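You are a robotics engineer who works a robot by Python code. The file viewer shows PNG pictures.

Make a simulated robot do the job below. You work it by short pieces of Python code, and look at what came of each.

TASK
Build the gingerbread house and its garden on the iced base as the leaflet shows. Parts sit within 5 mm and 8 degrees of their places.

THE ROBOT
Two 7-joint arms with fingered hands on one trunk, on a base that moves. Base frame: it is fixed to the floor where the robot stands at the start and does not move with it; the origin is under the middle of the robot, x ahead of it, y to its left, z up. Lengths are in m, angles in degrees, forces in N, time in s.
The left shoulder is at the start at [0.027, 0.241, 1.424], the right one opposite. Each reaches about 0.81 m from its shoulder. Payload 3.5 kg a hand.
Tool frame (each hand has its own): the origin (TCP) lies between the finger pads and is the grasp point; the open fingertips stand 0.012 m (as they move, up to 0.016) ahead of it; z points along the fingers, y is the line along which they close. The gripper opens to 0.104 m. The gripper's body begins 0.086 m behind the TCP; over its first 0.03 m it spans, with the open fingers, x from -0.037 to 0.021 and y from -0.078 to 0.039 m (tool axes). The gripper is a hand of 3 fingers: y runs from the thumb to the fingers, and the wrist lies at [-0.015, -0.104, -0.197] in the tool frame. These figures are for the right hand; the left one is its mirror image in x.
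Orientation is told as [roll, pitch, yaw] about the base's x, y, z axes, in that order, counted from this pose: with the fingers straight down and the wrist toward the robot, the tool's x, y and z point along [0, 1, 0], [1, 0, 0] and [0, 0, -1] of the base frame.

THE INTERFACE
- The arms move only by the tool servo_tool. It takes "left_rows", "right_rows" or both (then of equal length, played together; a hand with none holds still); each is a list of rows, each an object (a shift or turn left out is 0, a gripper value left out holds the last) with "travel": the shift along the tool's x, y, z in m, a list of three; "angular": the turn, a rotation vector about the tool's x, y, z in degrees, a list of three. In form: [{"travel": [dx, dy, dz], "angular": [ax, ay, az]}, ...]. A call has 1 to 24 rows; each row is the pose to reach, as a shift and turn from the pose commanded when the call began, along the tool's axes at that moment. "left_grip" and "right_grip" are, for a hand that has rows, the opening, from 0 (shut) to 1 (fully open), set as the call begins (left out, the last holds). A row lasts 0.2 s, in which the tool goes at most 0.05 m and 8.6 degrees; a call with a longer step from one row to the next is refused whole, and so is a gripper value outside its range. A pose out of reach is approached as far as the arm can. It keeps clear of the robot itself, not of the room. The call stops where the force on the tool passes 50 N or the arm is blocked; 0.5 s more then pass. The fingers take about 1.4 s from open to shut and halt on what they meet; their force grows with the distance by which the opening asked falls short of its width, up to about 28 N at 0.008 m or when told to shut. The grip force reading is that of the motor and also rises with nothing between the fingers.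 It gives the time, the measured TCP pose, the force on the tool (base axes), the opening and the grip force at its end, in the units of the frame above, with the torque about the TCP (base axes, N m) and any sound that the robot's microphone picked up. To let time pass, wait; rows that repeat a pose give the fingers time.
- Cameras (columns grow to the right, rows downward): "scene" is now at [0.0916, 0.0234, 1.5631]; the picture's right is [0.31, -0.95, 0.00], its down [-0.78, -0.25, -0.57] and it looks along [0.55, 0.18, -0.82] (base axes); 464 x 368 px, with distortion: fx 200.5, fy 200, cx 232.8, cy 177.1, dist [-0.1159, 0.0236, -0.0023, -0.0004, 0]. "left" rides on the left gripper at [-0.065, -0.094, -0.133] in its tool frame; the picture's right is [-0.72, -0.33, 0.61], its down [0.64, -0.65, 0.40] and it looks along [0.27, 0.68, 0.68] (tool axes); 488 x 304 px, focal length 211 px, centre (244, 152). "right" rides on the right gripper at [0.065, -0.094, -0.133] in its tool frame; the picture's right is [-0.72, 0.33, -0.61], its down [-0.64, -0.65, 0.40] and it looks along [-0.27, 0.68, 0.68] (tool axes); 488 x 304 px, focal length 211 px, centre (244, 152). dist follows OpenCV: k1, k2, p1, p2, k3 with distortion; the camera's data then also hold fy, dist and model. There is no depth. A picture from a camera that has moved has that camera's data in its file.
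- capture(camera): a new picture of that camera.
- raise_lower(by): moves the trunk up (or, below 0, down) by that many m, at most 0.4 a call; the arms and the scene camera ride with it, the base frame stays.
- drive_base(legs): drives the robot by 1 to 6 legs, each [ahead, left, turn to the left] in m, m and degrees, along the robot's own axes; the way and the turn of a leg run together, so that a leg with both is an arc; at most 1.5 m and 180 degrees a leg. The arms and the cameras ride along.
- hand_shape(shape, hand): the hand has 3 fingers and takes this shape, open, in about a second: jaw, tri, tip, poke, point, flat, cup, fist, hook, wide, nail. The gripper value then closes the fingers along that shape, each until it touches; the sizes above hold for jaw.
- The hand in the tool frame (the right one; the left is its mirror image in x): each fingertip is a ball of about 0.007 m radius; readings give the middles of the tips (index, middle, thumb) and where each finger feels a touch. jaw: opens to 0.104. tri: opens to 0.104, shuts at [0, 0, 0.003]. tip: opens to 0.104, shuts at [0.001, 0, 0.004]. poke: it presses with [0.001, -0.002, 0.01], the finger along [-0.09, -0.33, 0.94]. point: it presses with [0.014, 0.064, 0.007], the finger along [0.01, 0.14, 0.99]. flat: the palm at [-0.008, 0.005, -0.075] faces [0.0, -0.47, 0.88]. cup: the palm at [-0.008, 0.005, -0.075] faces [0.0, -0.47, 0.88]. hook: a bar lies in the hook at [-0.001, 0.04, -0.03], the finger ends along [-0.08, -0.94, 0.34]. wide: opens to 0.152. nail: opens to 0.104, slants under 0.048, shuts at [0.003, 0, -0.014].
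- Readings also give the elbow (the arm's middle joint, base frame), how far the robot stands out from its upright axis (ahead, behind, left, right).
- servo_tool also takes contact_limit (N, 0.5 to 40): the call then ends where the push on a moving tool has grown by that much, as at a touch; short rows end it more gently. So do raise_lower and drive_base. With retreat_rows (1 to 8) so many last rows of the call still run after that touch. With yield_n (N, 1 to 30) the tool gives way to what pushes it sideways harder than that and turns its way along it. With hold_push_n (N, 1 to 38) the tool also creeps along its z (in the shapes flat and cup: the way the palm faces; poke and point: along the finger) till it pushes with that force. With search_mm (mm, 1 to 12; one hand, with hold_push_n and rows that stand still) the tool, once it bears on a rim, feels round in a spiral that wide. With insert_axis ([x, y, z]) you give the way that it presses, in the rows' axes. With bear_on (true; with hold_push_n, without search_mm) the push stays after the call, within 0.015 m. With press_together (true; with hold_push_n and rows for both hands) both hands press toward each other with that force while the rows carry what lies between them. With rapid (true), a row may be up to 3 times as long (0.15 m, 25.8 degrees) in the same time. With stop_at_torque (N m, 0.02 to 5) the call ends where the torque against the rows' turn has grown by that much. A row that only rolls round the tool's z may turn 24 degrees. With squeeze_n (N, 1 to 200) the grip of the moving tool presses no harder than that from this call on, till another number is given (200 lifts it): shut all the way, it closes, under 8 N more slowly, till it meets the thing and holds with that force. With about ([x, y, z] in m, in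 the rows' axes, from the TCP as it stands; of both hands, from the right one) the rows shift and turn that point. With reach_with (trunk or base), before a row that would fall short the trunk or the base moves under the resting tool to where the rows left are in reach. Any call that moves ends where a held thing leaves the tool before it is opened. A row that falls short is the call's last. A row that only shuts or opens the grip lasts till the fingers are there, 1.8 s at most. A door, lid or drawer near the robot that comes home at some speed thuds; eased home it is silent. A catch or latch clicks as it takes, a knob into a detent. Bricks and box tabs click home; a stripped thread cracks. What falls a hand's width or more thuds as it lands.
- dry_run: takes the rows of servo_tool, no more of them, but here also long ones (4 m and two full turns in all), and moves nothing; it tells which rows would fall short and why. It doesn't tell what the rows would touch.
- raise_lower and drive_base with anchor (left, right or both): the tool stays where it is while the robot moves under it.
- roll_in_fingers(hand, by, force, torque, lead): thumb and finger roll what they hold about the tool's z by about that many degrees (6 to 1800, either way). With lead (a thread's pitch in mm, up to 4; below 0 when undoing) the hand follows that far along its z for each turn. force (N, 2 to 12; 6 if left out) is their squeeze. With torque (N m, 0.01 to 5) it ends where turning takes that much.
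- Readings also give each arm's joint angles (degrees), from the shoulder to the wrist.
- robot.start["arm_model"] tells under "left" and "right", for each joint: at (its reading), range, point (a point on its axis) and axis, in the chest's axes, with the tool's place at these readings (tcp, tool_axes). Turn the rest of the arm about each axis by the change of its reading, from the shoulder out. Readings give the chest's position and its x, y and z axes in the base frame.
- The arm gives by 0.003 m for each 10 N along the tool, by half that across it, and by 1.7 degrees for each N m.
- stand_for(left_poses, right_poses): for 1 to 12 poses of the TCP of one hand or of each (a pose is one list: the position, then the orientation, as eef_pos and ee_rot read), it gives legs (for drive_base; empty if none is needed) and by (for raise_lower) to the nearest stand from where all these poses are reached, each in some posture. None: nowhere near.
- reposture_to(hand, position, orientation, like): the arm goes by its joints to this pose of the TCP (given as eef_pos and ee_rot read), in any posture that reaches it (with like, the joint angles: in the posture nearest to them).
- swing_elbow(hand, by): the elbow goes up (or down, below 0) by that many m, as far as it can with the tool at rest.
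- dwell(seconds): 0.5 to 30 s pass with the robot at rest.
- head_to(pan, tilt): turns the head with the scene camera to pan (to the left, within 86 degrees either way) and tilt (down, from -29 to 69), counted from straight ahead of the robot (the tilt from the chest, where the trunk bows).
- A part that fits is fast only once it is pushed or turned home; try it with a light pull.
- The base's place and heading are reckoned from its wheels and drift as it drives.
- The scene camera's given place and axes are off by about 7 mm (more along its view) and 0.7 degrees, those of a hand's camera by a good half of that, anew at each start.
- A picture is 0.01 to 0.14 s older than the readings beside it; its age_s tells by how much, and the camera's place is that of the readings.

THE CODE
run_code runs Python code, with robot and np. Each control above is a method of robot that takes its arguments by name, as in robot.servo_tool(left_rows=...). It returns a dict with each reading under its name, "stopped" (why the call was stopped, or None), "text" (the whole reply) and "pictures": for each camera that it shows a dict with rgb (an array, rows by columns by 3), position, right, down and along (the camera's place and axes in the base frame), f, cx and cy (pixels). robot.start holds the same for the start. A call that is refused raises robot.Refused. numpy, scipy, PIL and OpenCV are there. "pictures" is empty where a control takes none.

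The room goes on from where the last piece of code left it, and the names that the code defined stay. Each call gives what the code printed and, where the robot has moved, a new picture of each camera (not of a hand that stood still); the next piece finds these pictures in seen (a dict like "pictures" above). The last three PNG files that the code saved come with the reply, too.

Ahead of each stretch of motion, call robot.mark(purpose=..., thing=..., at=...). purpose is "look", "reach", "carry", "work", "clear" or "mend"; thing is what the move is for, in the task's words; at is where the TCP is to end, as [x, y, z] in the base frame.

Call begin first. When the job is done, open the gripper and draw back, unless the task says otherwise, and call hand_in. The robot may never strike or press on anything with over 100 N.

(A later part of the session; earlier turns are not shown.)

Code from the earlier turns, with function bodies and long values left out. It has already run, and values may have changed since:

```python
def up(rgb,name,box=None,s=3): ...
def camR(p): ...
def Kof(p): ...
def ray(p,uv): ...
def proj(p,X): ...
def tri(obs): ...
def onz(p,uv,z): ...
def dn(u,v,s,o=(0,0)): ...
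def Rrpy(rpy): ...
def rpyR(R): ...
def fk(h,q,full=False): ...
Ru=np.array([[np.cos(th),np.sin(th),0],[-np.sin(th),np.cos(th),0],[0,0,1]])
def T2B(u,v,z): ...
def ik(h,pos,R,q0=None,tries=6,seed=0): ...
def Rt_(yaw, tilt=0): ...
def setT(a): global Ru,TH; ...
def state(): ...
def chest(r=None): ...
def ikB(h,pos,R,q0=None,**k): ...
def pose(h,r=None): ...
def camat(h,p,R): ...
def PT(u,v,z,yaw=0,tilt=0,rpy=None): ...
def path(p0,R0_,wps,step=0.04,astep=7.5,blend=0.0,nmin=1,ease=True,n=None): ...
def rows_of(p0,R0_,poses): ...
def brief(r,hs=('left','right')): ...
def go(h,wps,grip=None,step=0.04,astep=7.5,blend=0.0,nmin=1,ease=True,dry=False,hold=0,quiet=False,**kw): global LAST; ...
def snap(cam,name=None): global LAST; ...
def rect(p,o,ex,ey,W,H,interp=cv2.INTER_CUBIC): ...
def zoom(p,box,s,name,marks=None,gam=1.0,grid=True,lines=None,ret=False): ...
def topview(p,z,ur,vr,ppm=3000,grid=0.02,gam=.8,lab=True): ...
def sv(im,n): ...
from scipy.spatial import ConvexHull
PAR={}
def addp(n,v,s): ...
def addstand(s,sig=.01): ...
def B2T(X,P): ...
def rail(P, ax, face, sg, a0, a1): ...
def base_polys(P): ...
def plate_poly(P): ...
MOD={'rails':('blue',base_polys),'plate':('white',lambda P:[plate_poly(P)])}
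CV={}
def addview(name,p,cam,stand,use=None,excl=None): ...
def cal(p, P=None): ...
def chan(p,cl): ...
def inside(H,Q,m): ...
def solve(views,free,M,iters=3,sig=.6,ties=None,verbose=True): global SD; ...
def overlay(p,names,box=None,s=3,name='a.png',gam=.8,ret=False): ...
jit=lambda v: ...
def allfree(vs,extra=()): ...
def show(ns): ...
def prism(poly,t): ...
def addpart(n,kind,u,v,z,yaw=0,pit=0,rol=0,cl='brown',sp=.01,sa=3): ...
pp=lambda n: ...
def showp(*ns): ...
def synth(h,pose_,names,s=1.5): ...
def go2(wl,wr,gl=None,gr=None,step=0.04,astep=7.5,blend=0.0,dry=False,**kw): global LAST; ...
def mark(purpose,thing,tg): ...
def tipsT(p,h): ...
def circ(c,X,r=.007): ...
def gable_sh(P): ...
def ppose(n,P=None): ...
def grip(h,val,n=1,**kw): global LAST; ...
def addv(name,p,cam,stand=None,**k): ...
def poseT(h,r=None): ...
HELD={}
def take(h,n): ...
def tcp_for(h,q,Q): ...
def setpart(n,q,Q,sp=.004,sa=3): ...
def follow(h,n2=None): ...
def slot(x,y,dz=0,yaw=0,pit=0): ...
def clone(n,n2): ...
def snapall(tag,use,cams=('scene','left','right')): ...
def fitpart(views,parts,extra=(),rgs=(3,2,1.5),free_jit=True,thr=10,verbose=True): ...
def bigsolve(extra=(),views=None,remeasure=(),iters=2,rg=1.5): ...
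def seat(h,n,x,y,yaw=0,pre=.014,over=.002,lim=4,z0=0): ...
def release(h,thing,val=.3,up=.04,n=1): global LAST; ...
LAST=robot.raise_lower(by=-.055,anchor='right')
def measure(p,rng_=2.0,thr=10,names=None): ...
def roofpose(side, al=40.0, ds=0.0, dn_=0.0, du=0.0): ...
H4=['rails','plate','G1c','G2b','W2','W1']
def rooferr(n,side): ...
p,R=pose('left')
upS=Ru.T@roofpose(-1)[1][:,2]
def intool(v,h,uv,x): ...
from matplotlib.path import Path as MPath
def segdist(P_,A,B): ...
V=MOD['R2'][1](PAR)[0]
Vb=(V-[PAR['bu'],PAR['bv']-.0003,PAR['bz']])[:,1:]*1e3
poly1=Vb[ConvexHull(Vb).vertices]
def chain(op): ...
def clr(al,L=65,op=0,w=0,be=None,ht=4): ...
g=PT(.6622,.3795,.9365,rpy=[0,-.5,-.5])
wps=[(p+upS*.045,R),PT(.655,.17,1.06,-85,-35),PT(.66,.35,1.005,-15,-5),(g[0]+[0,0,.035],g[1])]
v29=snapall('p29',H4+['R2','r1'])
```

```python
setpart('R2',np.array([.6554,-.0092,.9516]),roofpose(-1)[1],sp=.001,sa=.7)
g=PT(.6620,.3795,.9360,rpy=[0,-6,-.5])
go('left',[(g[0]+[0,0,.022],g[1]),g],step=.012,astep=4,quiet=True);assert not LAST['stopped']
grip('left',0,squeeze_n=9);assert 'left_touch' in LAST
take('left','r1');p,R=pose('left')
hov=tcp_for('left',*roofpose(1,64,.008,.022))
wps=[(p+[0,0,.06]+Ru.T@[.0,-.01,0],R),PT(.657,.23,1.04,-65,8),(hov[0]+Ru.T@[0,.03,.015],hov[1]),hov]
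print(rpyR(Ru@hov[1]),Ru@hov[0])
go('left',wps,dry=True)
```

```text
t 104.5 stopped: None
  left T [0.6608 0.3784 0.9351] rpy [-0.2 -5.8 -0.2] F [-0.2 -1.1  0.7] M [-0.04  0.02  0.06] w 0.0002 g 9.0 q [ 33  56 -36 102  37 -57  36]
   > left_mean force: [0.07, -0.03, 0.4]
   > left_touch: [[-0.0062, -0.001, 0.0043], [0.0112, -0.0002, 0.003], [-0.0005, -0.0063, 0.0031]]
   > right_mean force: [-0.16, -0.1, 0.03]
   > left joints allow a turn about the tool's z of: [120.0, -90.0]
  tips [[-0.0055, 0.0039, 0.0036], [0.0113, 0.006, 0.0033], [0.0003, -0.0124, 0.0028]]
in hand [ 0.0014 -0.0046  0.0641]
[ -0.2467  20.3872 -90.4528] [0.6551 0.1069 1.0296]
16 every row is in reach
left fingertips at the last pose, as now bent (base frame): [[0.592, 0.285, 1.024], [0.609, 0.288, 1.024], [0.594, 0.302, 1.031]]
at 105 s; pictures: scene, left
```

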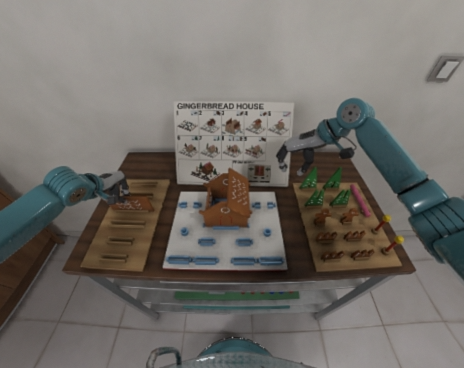

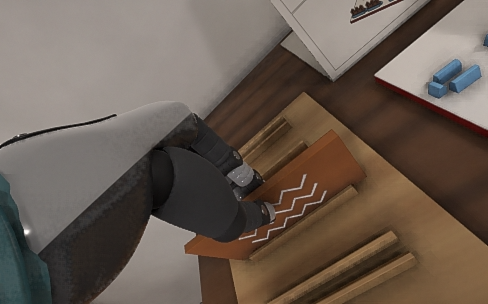

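```python
mark('carry','roof panel',tcp_for('left',*roofpose(1,56,.003,0)))
go('left',(p+[0,0,.02],R),step=.01,ease=False,quiet=True);assert not LAST['stopped']
go('left',wps,step=.033,astep=7,blend=.5)
clone('r1','r1h');follow('left','r1h');showp('r1h')
H5=H4+['R2']
v30=snapall('p30',H5+['r1h']);fitpart(v30,['r1h'],rgs=(6,4,3,2,1.5));take('left','r1h');rooferr('r1h',1)
overlay(CV['p30L'],['r1h','G1c','G2b','R2'],(160,60,430,304),5,'a.png');overlay(CV['p30R'],['r1h','R2'],(40,0,320,170),5,'b.png');overlay(CV['p30S'],['r1h','G1c','G2b','R2'],(170,145,280,245),9,'c.png')
```

```text
t 109.3 stopped: None
  left T [0.6553 0.1072 1.0285] rpy [ -0.1  20.6 -90.4] F [ 0.4 -0.5 -0.5] M [-0.03  0.01 -0.01] w 0.0002 g 8.2 q [ 76  13 -58  68  73 -95 -42]
   > left_touch: [[-0.0047, -0.0014, 0.0042], [0.0123, 0.0006, 0.003], [0.0004, -0.0071, 0.0028]]
   > left joints allow a turn about the tool's z of: [40.0, -180.0]
r1h u 656.8(0.0) v 134.1(0.0) z 970.1(0.0) yaw -90.3(0.0) pit 26.2(0.0) rol 0.2(0.0)
{'p30S': {'rails': 166, 'plate': 118, 'G2b': 7, 'W2': 8, 'G1c': 22, 'R2': 20, 'r1h': 27}, 'p30L': {'rails': 517, 'plate': 245, 'W1': 1, 'G1c': 20, 'R2': 37, 'r1h': 127}, 'p30R': {'rails': 278, 'plate': 141, 'G2b': 14, 'W1': 3, 'G1c': 14, 'R2': 101, 'r1h': 21}}
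r1h u 656.3(0.3) v 134.3(0.2) z 968.8(0.4) yaw -96.5(0.2) pit 21.2(0.2) rol -1.3(0.4)
in hand [ 0.0009 -0.0044  0.0654]
r1h: off-slope 20.3  along ridge -0.2  up-slope 4.5 mm; rot about (normal, ridge, slope) [  2.3 -28.7  -5.4]
at 109 s; pictures: scene, left, a.png, b.png, c.png
```

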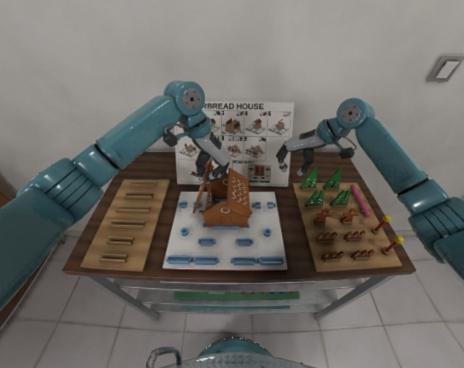

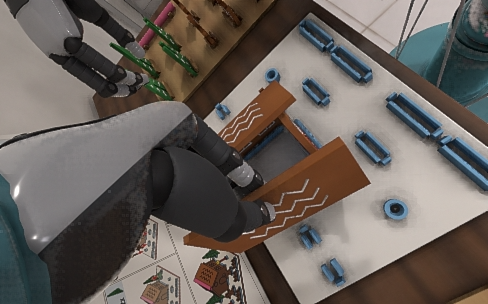

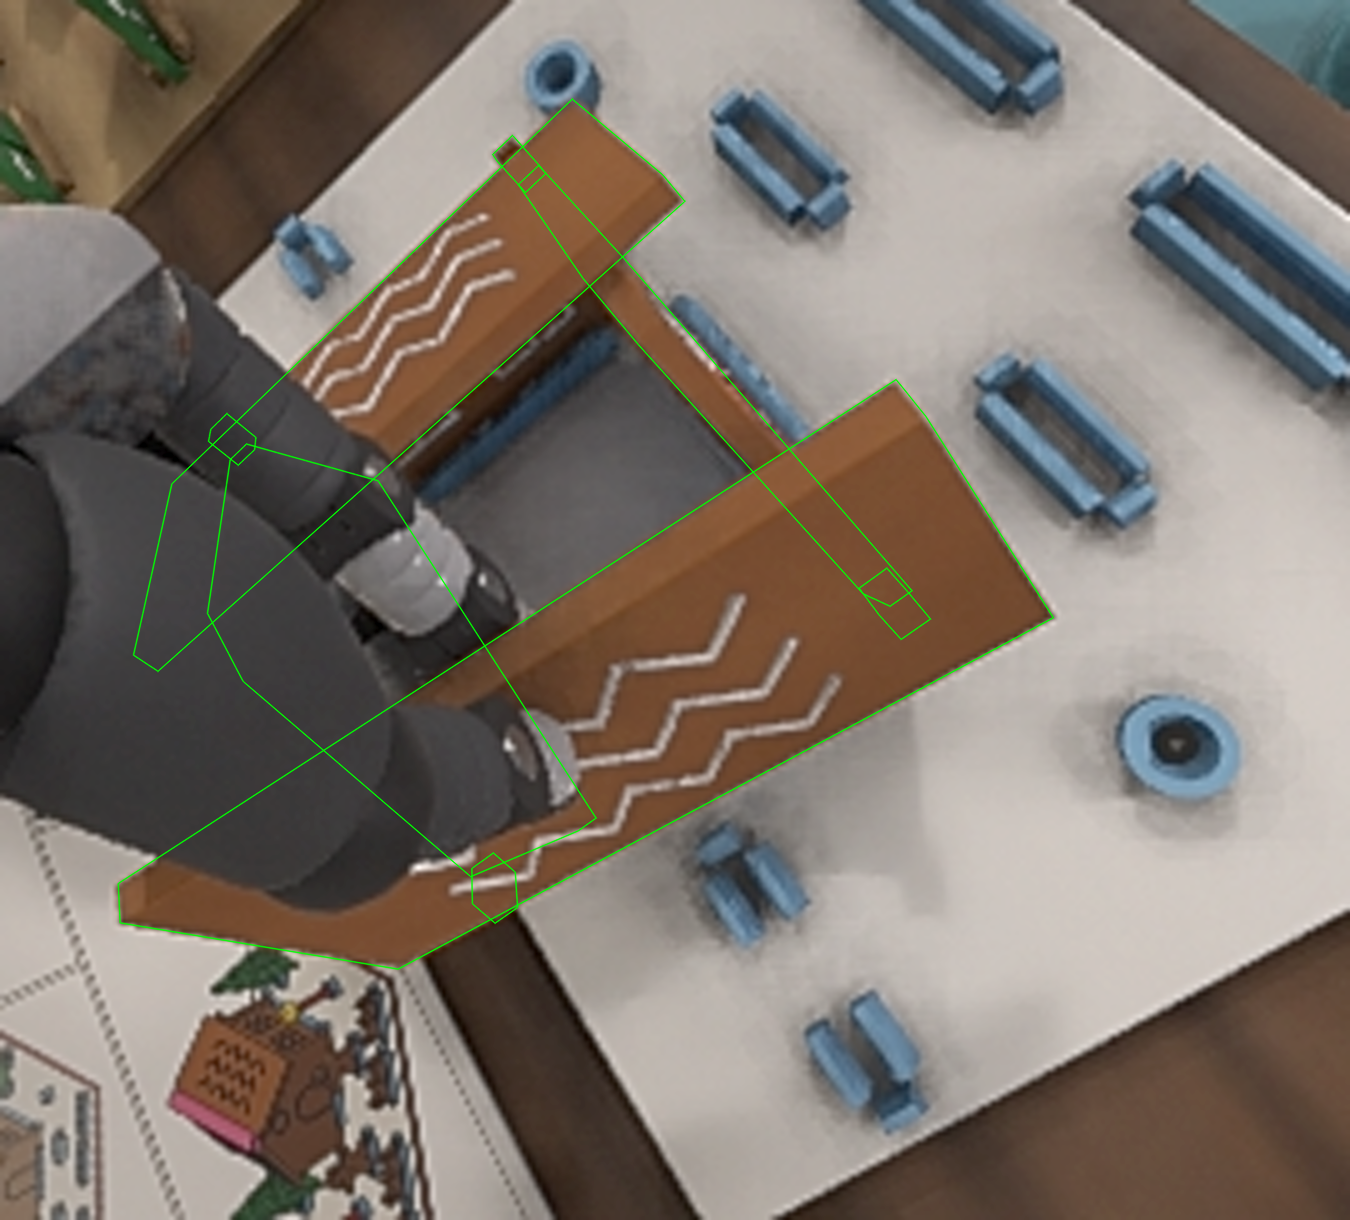

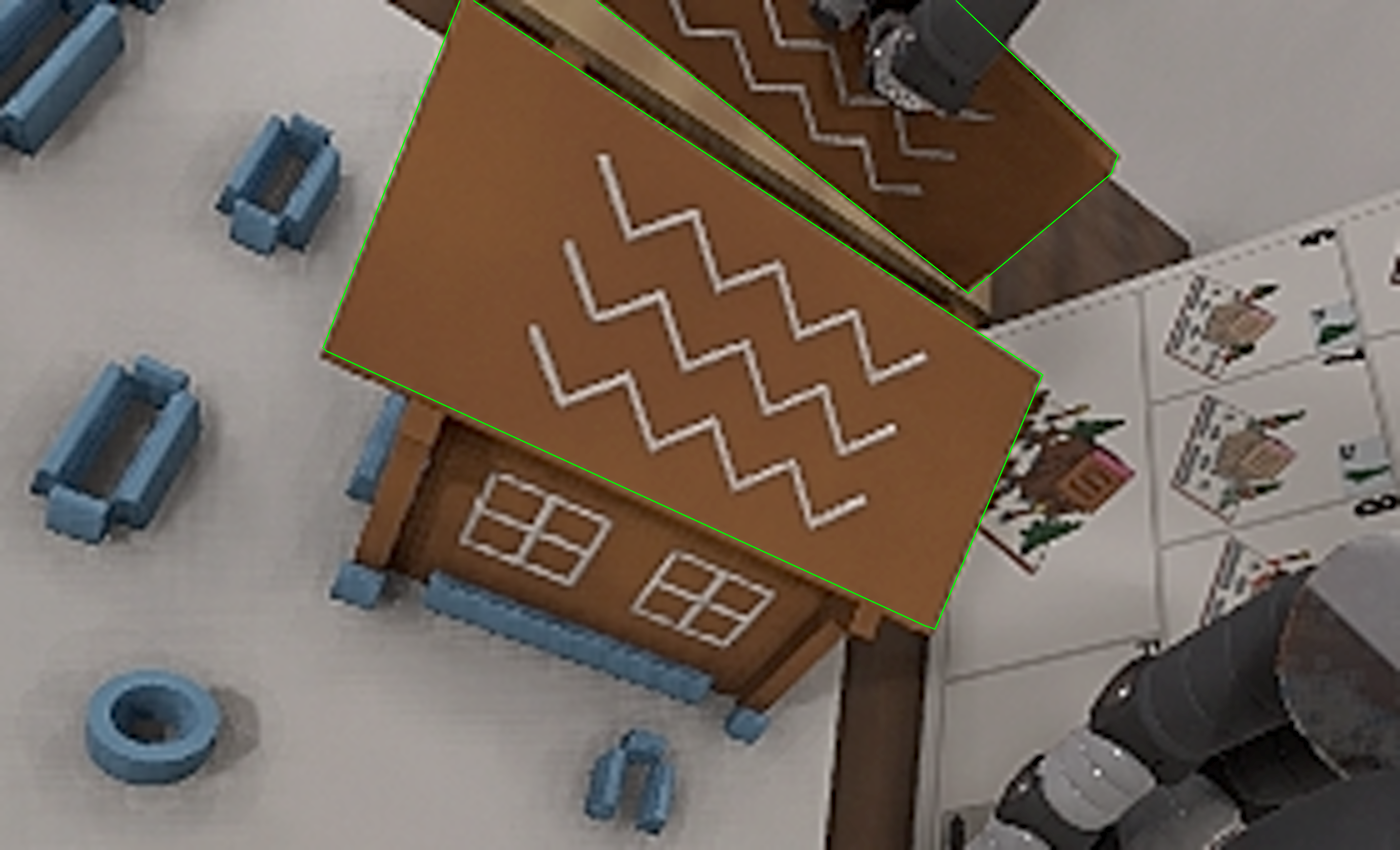

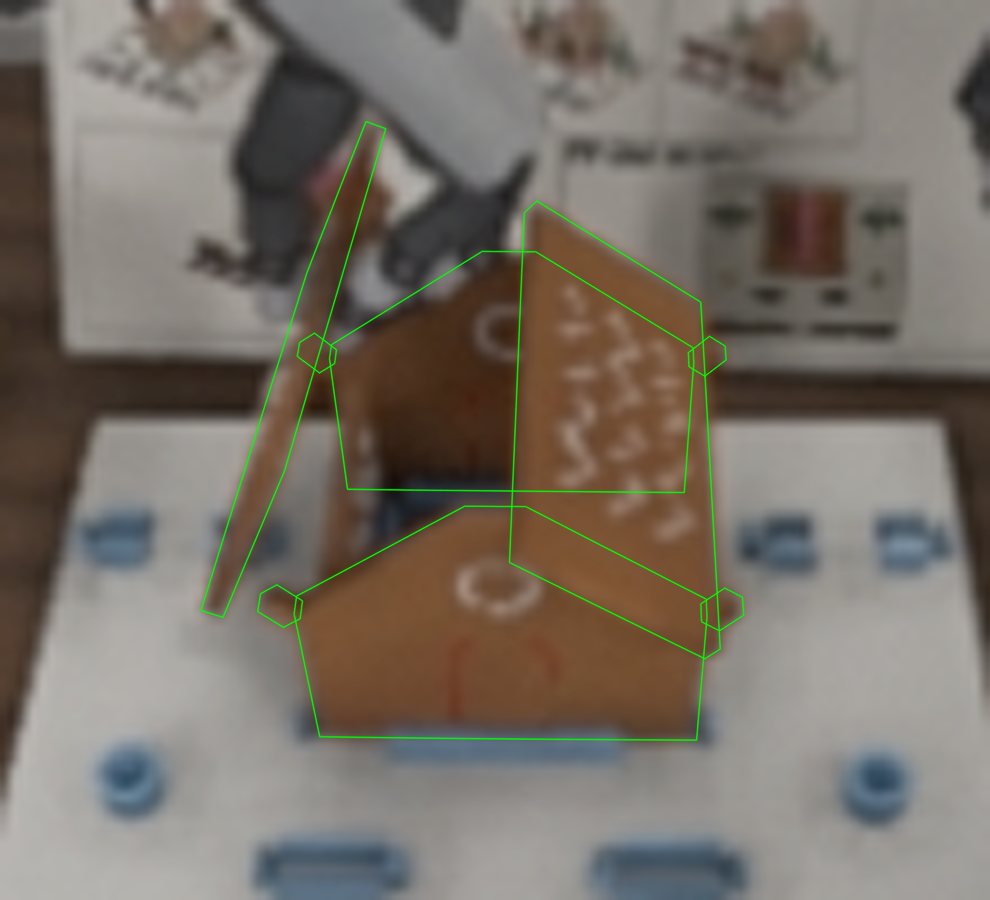

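```python
def fclr(pose_,op,names=('R2',)):
    p,R=Ru@pose_[0],Ru@pose_[1];C=chain(op);best=99
    for x in(-6,11):
        X=p+(np.c_[np.full(len(C),x),C[:,0],C[:,1]]*1e-3)@R.T
        for n in names:
            q,Q=ppose(n);l=(X-q)@Q-[0,0,PAR['rH']/2];d=np.abs(l)-[.0035,PAR['rl'],PAR['rH']/2]
            best=min(best,((np.linalg.norm(np.maximum(d,0),axis=1)+np.minimum(d.max(1),0))*1e3-C[:,2]).min())
    return round(float(best),1)
def leaned(al0,al):
    a=tcp_for('left',*roofpose(1,al0,.007*np.sin(np.radians(al0-40))+.0005));b=tcp_for('left',*roofpose(1,al,.007*np.sin(np.radians(al-40))+.0005));return b[0],a[1]
dirv=lambda be:Ru.T@np.array([0,-np.cos(np.radians(be)),np.sin(np.radians(be))])
for al0 in(64,68,72):
    for al in(56,58,60,62,64):
        t_=leaned(al0,al);print(al0,al,'closed',fclr(t_,-3),'open',fclr(t_,6),[min(fclr((t_[0]+dirv(be)*w,t_[1]),6) for w in(.005,.01,.015,.02,.025,.03)) for be in(60,45,30)])
go('left',tcp_for('left',*roofpose(1,68,.008,.007)),step=.005,astep=2.5,ease=False)
clone('r1h','r1i');follow('left','r1i');rooferr('r1i',1)
v31=snapall('p31',H5+['r1i']);fitpart(v31,['r1i'],rgs=(4,3,2,1.5));take('left','r1i');rooferr('r1i',1)
overlay(CV['p31L'],['r1i','G1c','G2b','R2'],(160,60,430,304),5,'a.png')
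```

```text
64 56 closed 6.9 open -1.1 [0.5, -0.8, -2.9]
64 58 closed 9.1 open 1.1 [2.7, 1.4, -0.8]
64 60 closed 11.2 open 3.2 [4.8, 3.5, 1.2]
64 62 closed 13.3 open 5.4 [7.0, 5.7, 3.2]
64 64 closed 15.3 open 7.5 [9.1, 7.8, 5.1]
68 56 closed 8.9 open 0.7 [2.0, 0.7, -2.4]
68 58 closed 11.1 open 2.9 [4.2, 2.9, -0.3]
68 60 closed 13.3 open 5.2 [6.4, 5.1, 1.8]
68 62 closed 15.4 open 7.3 [8.6, 7.3, 3.8]
68 64 closed 17.5 open 9.5 [10.8, 9.5, 5.6]
72 56 closed 10.8 open 2.5 [3.4, 2.1, -2.0]
72 58 closed 13.1 open 4.7 [5.6, 4.3, 0.1]
72 60 closed 15.3 open 6.9 [7.8, 6.5, 2.2]
72 62 closed 17.4 open 9.1 [10.0, 8.7, 4.4]
72 64 closed 19.6 open 11.3 [12.2, 10.9, 6.2]
t 110.4 stopped: None
  left T [0.6553 0.0957 1.0195] rpy [  1.3  21.1 -84.4] F [ 0.8 -0.2 -0.3] M [-0.04  0.   -0.03] w 0.0002 g 9.1 q [ 75  12 -59  69  70 -92 -36]
   > left_touch: [[-0.0049, -0.0008, 0.004], [0.012, 0.001, 0.0025], [-0.0002, -0.0071, 0.0023]]
   > left joints allow a turn about the tool's z of: [40.0, -160.0]
r1i: off-slope 6.7  along ridge -1.5  up-slope 7.3 mm; rot about (normal, ridge, slope) [  0.1 -28.1  -0.1]
{'p31S': {'rails': 169, 'plate': 118, 'G2b': 3, 'G1c': 17, 'R2': 19, 'r1i': 14}, 'p31L': {'rails': 525, 'plate': 236, 'G2b': 5, 'G1c': 22, 'R2': 43, 'r1i': 119}, 'p31R': {'rails': 279, 'plate': 141, 'G2b': 14, 'W1': 3, 'G1c': 12, 'R2': 64, 'r1i': 18}}
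r1i u 656.5(0.3) v 123.1(0.2) z 960.7(0.5) yaw -90.5(0.2) pit 21.6(0.2) rol -0.2(0.4)
in hand [ 0.0025 -0.0041  0.0647]
r1i: off-slope 6.9  along ridge 0.2  up-slope 7.9 mm; rot about (normal, ridge, slope) [ -0.1 -28.4  -0.2]
at 110 s; pictures: scene, left, a.png
```

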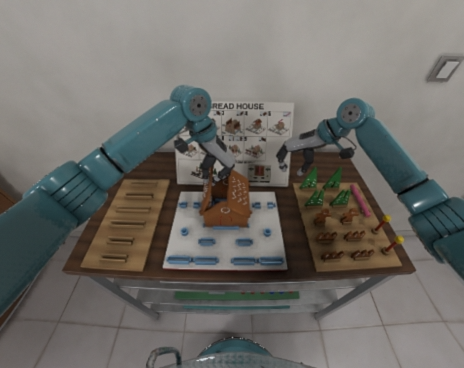

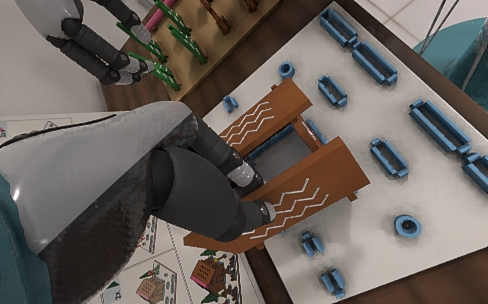

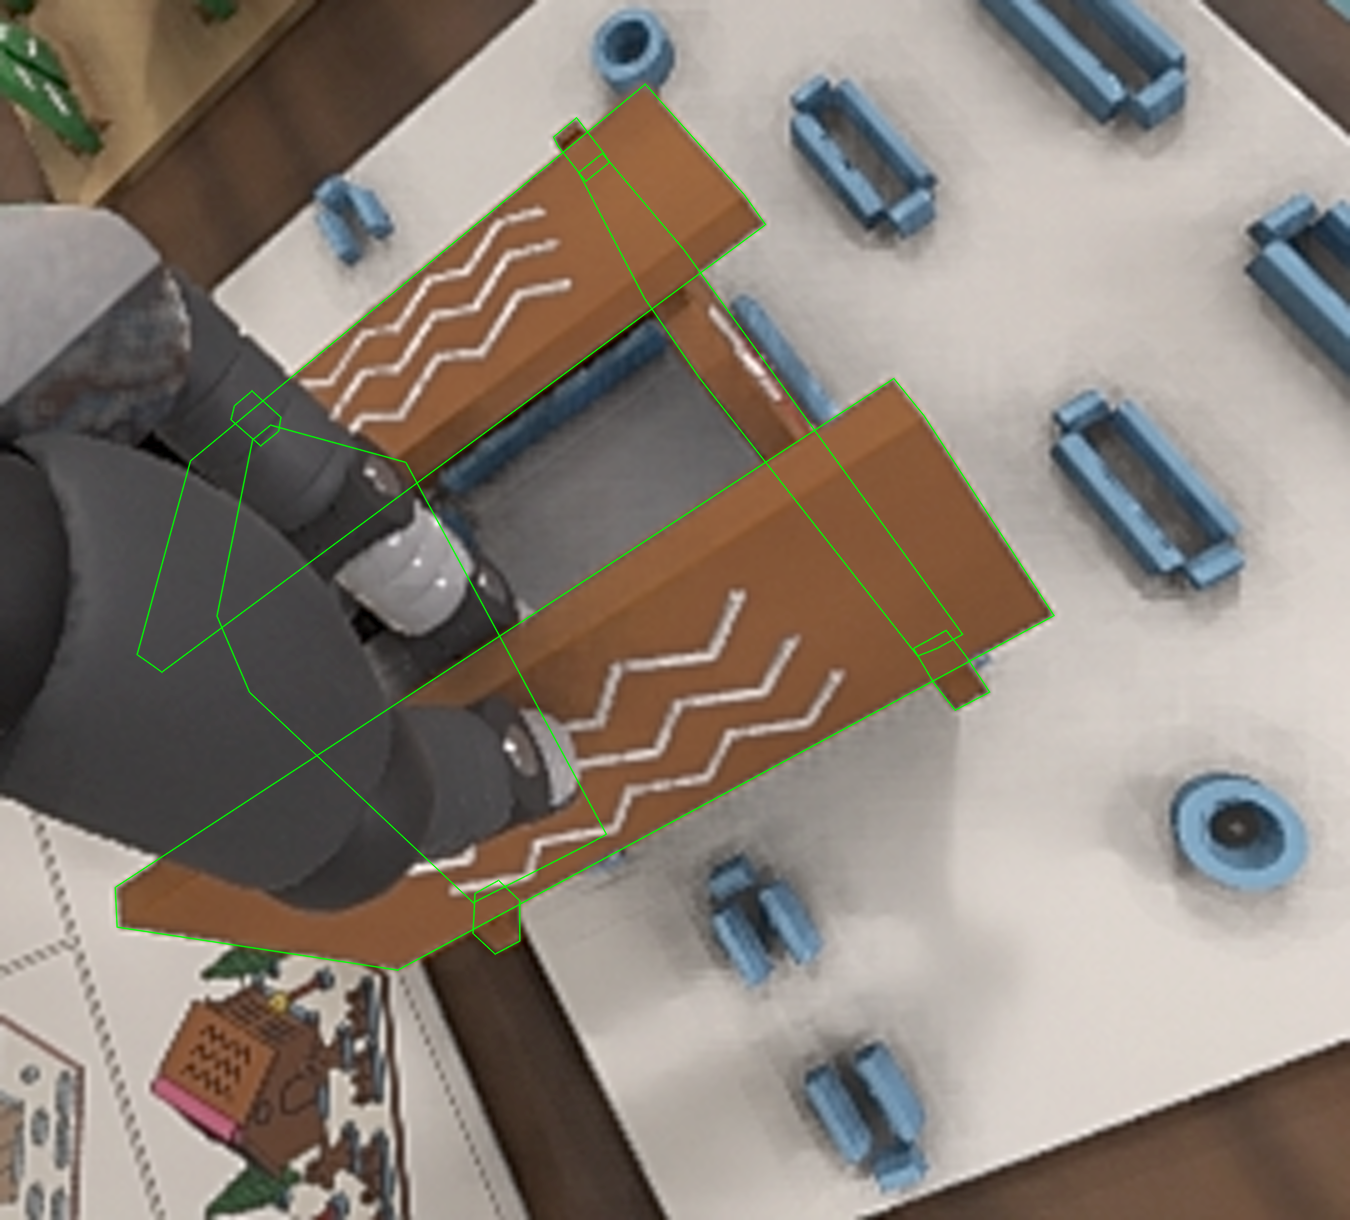

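```python
a=tcp_for('left',*roofpose(1,68,.0052,.0008));b=(tcp_for('left',*roofpose(1,60,.0035,0))[0],a[1])
go('left',[a,b],step=.003,astep=2.5,ease=False,contact_limit=3.5)
clone('r1i','r1j');setpart('r1j',*roofpose(1,61,.0035,0));print(fclr(pose('left'),-3),fclr(pose('left'),6))
v32=snapall('p32',H5+['r1j']);fitpart(v32,['r1j'],rgs=(6,4,3,2,1.5));rooferr('r1j',1)
overlay(CV['p32L'],['r1j','G1c','G2b','R2'],(160,60,430,304),5,'a.png');overlay(CV['p32S'],['r1j','G1c','G2b','R2'],(170,145,280,245),9,'c.png')
```

```text
t 112.2 stopped: stopped in row 6 (left hand): the force on the tool changed by as much as was asked; the commanded pose now lies on the row's line, as far along as the tool got
  left T [0.6562 0.0903 1.0093] rpy [  1.5  21.6 -84.3] F [ 0.7 -1.2  1.5] M [ 0.01 -0.01 -0.04] w 0.0002 g 9.2 q [ 74  11 -61  68  70 -91 -36]
   > left_touch: [[-0.0058, -0.0009, 0.0039], [0.0126, 0.0009, 0.0024], [-0.0003, -0.0066, 0.0043]]
   > left joints allow a turn about the tool's z of: [30.0, -160.0]
   > stopped in row 6 (left hand): the force on the tool changed by as much as was asked; the commanded pose now lies on the row's line, as far along as the tool got
17.3 9.2
{'p32S': {'rails': 165, 'plate': 118, 'G2b': 3, 'G1c': 20, 'R2': 18, 'r1j': 13}, 'p32L': {'rails': 516, 'plate': 220, 'G2b': 5, 'G1c': 26, 'R2': 42, 'r1j': 122}, 'p32R': {'rails': 279, 'plate': 141, 'G2b': 14, 'W1': 2, 'G1c': 12, 'R2': 65, 'r1j': 13}}
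r1j u 656.3(0.3) v 122.0(0.2) z 952.3(0.5) yaw -90.3(0.2) pit 25.4(0.2) rol 0.2(0.4)
r1j: off-slope -0.3  along ridge -0.0  up-slope 3.4 mm; rot about (normal, ridge, slope) [  0.1 -24.6   0.1]
at 112 s; pictures: scene, left, a.png, c.png
```

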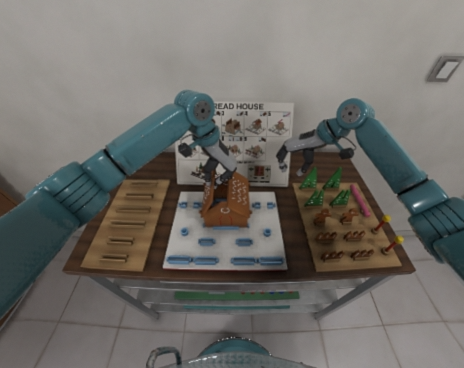

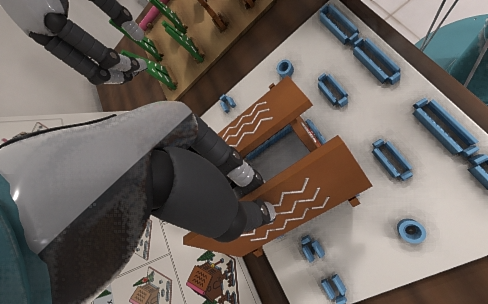

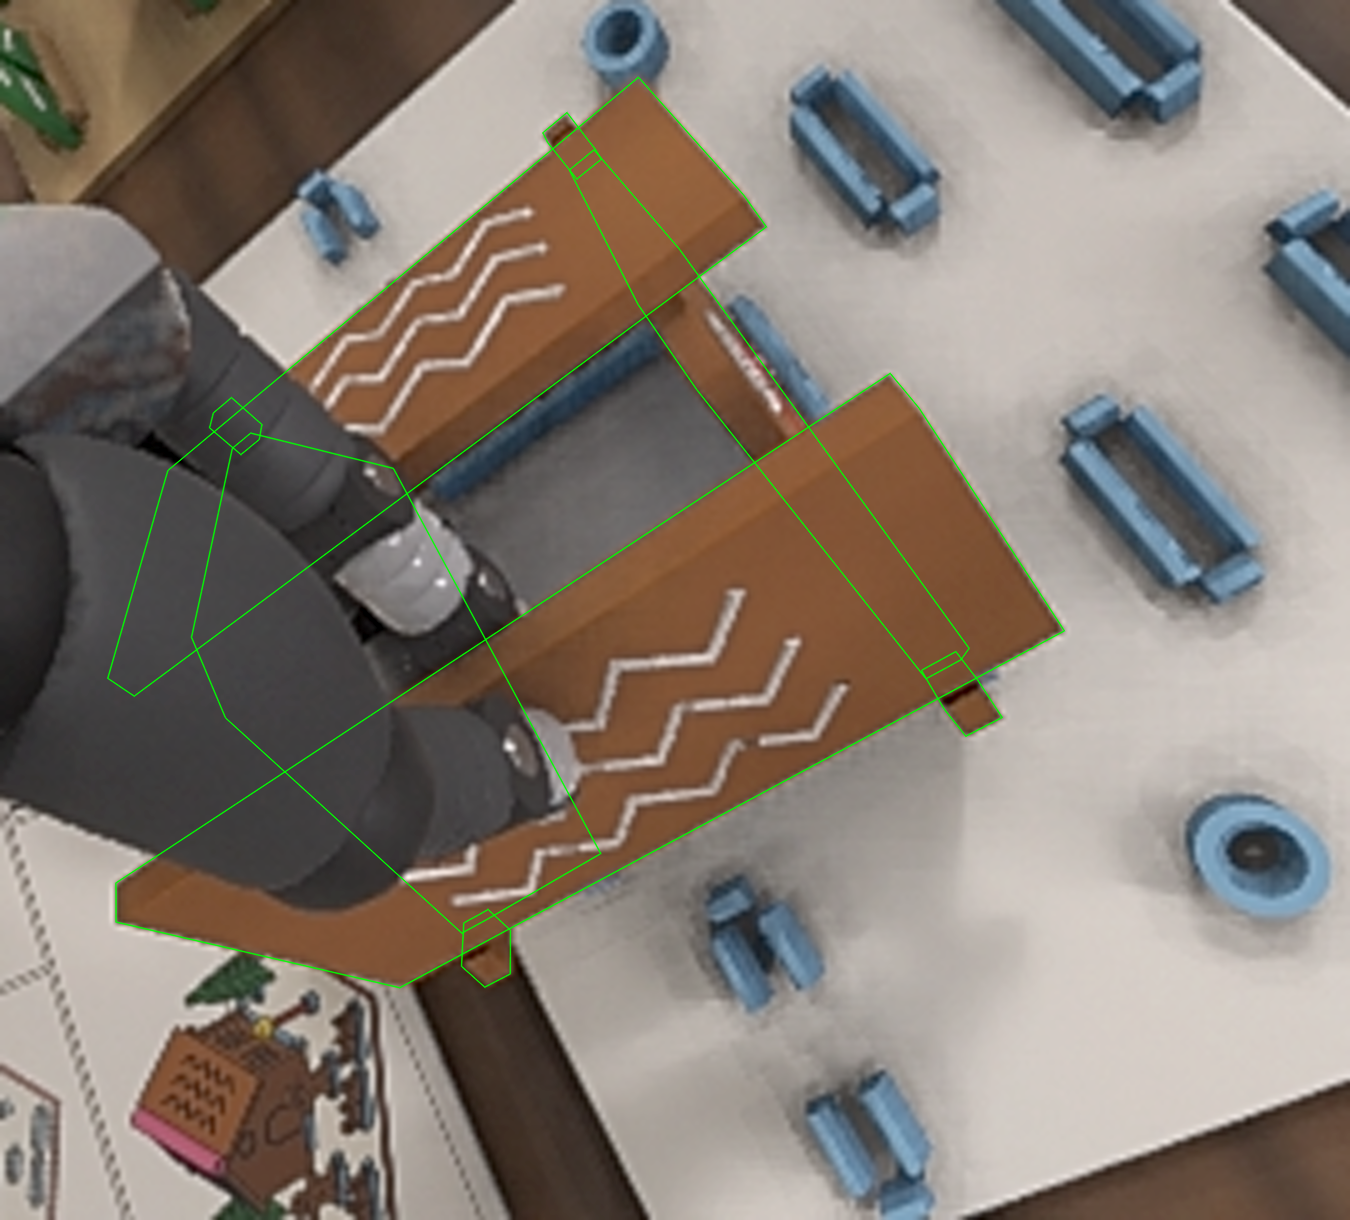

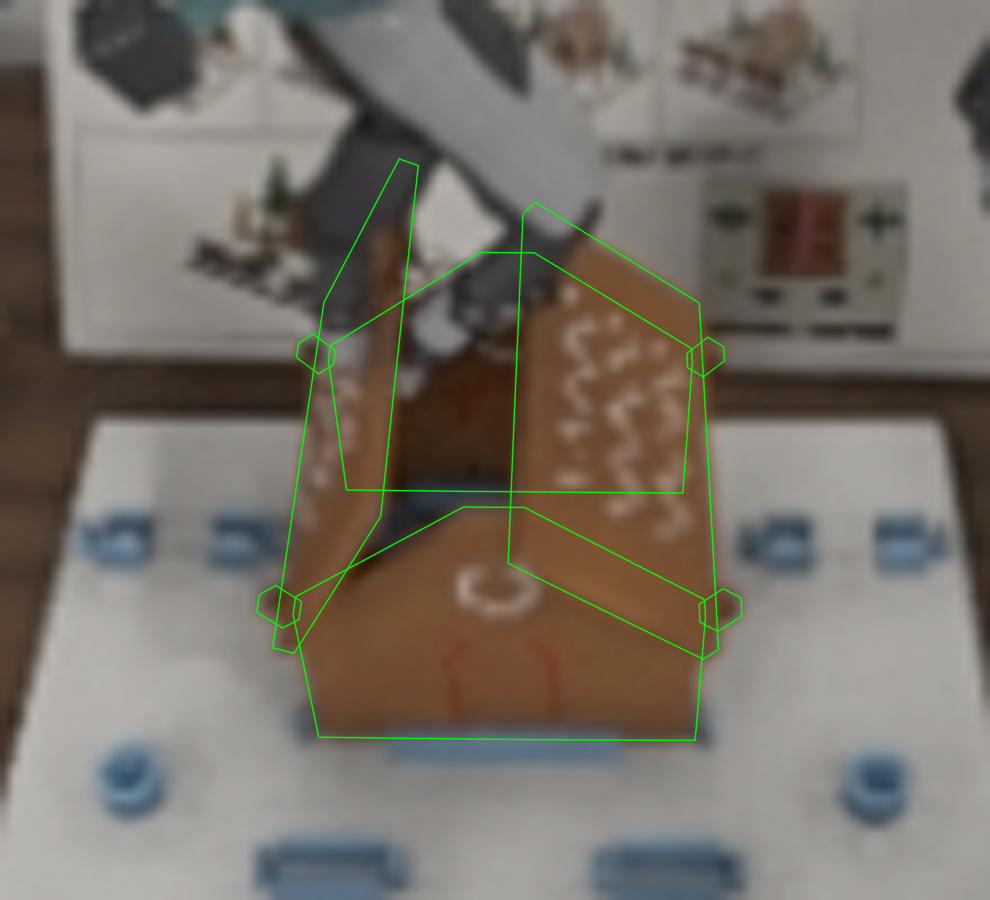

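```python
p,R=pose('left');tg_=(p+Ru.T@np.array([0,-.885,-.45])*.0045,R);print(fclr(tg_,6))
go('left',tg_,step=.0012,ease=False,grip=.15,contact_limit=4);print(LAST['left_fingertips'],fclr(pose('left'),6))
clone('r1j','r1k');setpart('r1k',*roofpose(1,54,.002,0))
v33=snapall('p33',H5+['r1k']);fitpart(v33,['r1k'],rgs=(6,4,3,2,1.5));rooferr('r1k',1)
overlay(CV['p33L'],['r1k','G1c','G2b','R2'],(160,60,430,304),5,'a.png');zoom(CV['p33R'],(130,0,300,100),8,'b.png',gam=.7)
```

```text
5.0
t 113.5 stopped: None
  left T [0.6559 0.0881 1.0067] rpy [  1.5  21.6 -84.3] F [-0.1  0.1  0.1] M [-0.03  0.01  0.02] w 0.0175 g 0.0 q [ 74  11 -61  68  70 -90 -36]
   > left_touch: [-, [0.0111, 0.0405, -0.0121], -]
   > left joints allow a turn about the tool's z of: [30.0, -160.0]
[[-0.0057, 0.0152, 0.0041], [0.0122, 0.0135, 0.0044], [0.0005, -0.017, 0.0026]] 5.9
{'p33S': {'rails': 166, 'plate': 118, 'G2b': 3, 'G1c': 18, 'R2': 17, 'r1k': 16}, 'p33L': {'rails': 517, 'plate': 215, 'G2b': 7, 'G1c': 20, 'R2': 43, 'r1k': 111}, 'p33R': {'rails': 280, 'plate': 141, 'G2b': 13, 'W1': 3, 'G1c': 12, 'R2': 65, 'r1k': 14}}
r1k u 656.2(0.3) v 122.4(0.2) z 952.6(0.4) yaw -90.4(0.3) pit 34.8(0.2) rol -0.1(0.4)
r1k: off-slope 0.3  along ridge -0.2  up-slope 3.3 mm; rot about (normal, ridge, slope) [ -0.1 -15.2  -0.1]
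at 114 s; pictures: scene, left, a.png, b.png
```

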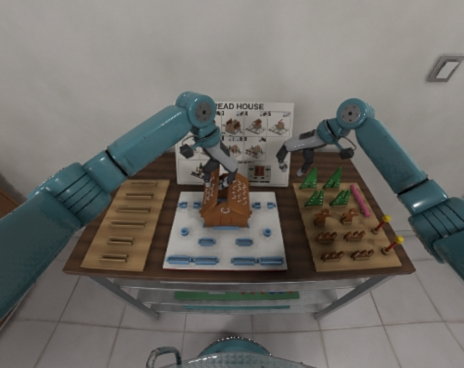

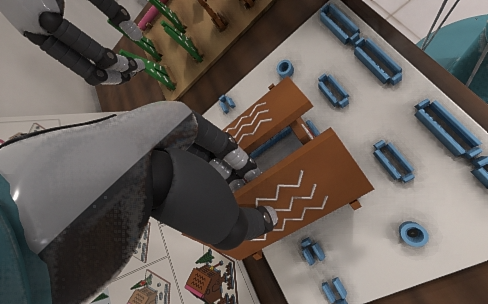

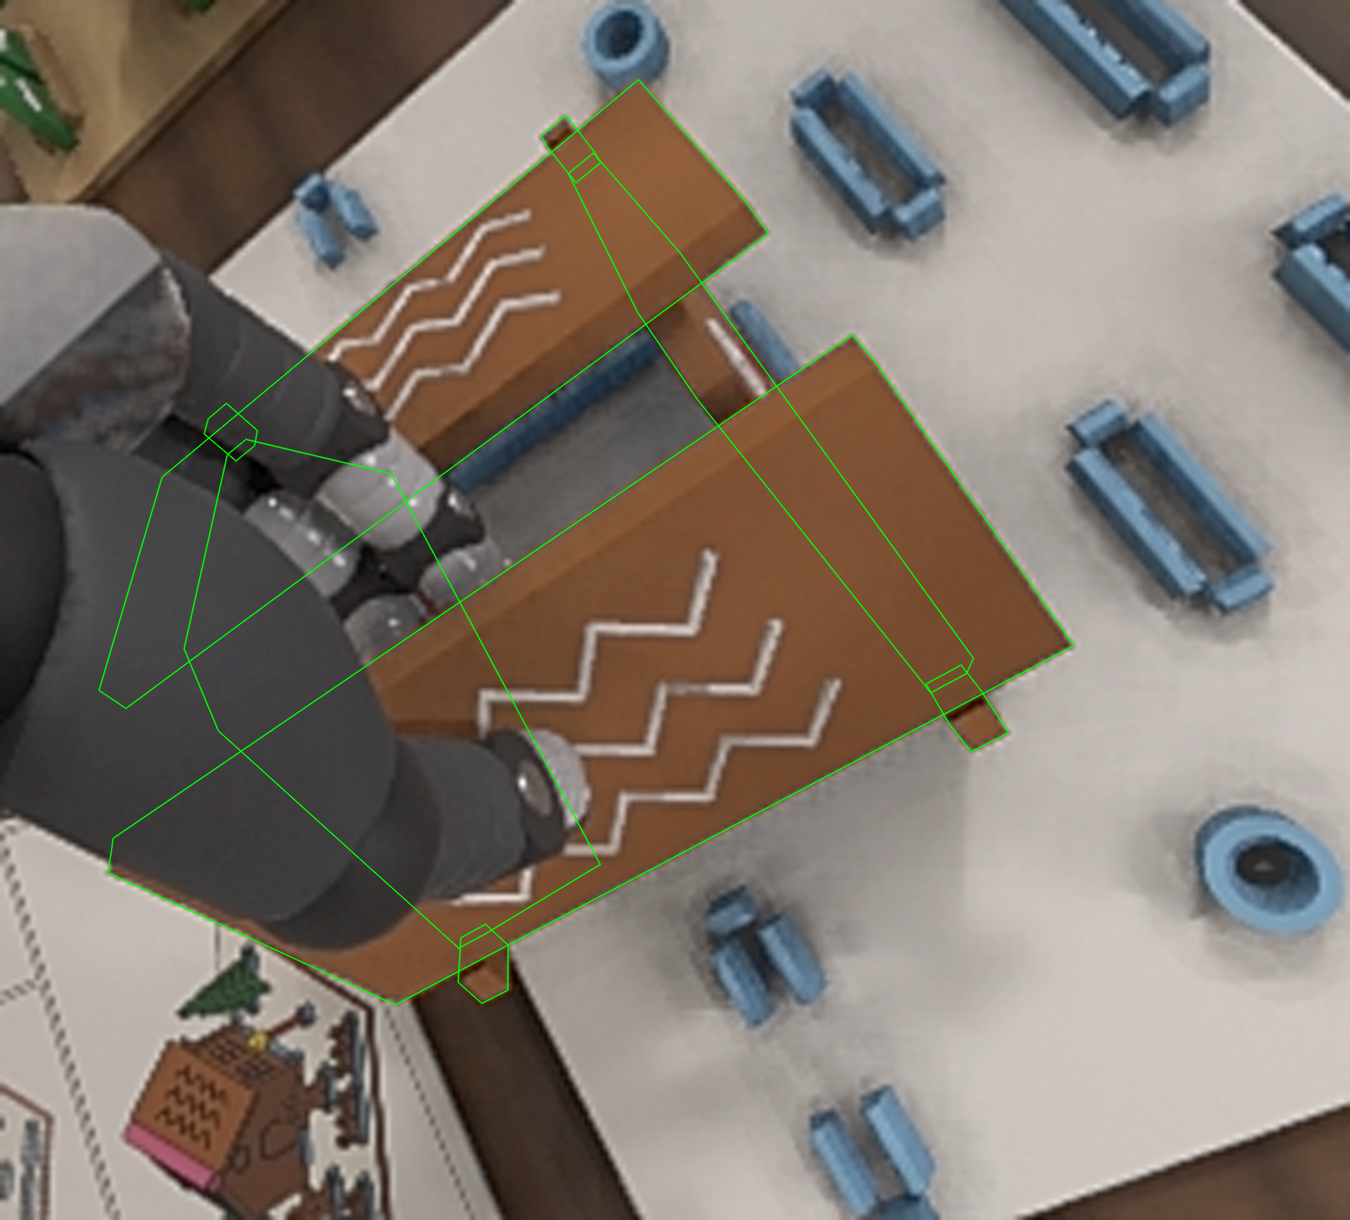

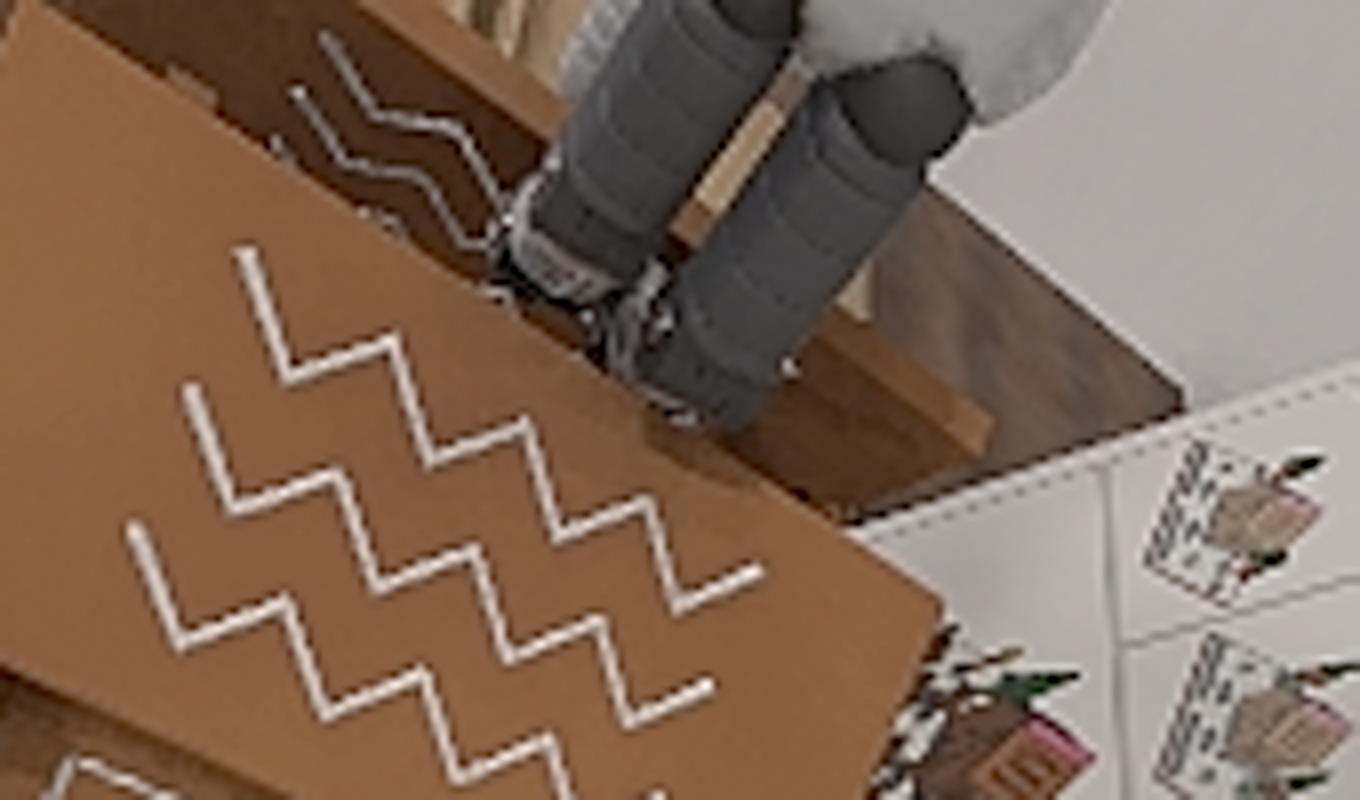

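```python
HELD.pop('left',None)
p,R=pose('left');a=p+dirv(64)*.007;b=a+dirv(40)*.019
mark('clear','roof panel',(b,R))
go('left',[(a,R),(b,R)],step=.002,ease=False,contact_limit=4)
clone('r1k','R1');setpart('R1',*roofpose(1,41,.002,0))
v34=snapall('p34',H5+['R1']);fitpart(v34,['R1','R2','G1c'],rgs=(6,4,3,2,1.5));rooferr('R1',1);rooferr('R2',-1)
overlay(CV['p34L'],['R1','G1c','G2b','R2'],(160,60,430,304),5,'a.png');overlay(CV['p34R'],['R1','R2'],(40,0,320,170),5,'b.png')
```

```text
t 116.6 stopped: None
  left T [0.6567 0.0702 1.0249] rpy [  1.5  21.6 -84.3] F [ 0.4 -0.3 -0.7] M [ 0.01 -0.02  0.  ] w 0.0171 g 0.0 q [ 76   8 -61  66  70 -92 -35]
   > left joints allow a turn about the tool's z of: [30.0, -150.0]
{'p34S': {'rails': 170, 'plate': 118, 'G2b': 2, 'G1c': 17, 'R2': 17, 'R1': 18}, 'p34L': {'rails': 464, 'plate': 195, 'G2b': 6, 'G1c': 13, 'R2': 66, 'R1': 116}, 'p34R': {'rails': 279, 'plate': 141, 'G2b': 14, 'W1': 2, 'G1c': 12, 'R2': 62, 'R1': 9}}
R1 u 656.2(0.2) v 123.2(0.2) z 952.0(0.5) yaw -90.6(0.5) pit 50.9(0.4) rol -0.4(0.6)
R2 u 655.5(0.2) v -10.1(0.3) z 950.9(0.4) yaw -90.5(0.4) pit -50.3(0.3) rol 0.1(0.4)
G1c u 601.1(0.5) v 56.9(0.8) z 874.2(0.8) yaw -0.4(0.2) pit -0.1(0.3) rol 0.0(0.9)
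R1: off-slope 0.3  along ridge -0.2  up-slope 2.2 mm; rot about (normal, ridge, slope) [-0.2  0.9 -0.2]
R2: off-slope 0.4  along ridge -0.1  up-slope 0.5 mm; rot about (normal, ridge, slope) [-0.  -0.3 -0.1]
at 117 s; pictures: scene, left, a.png, b.png
```

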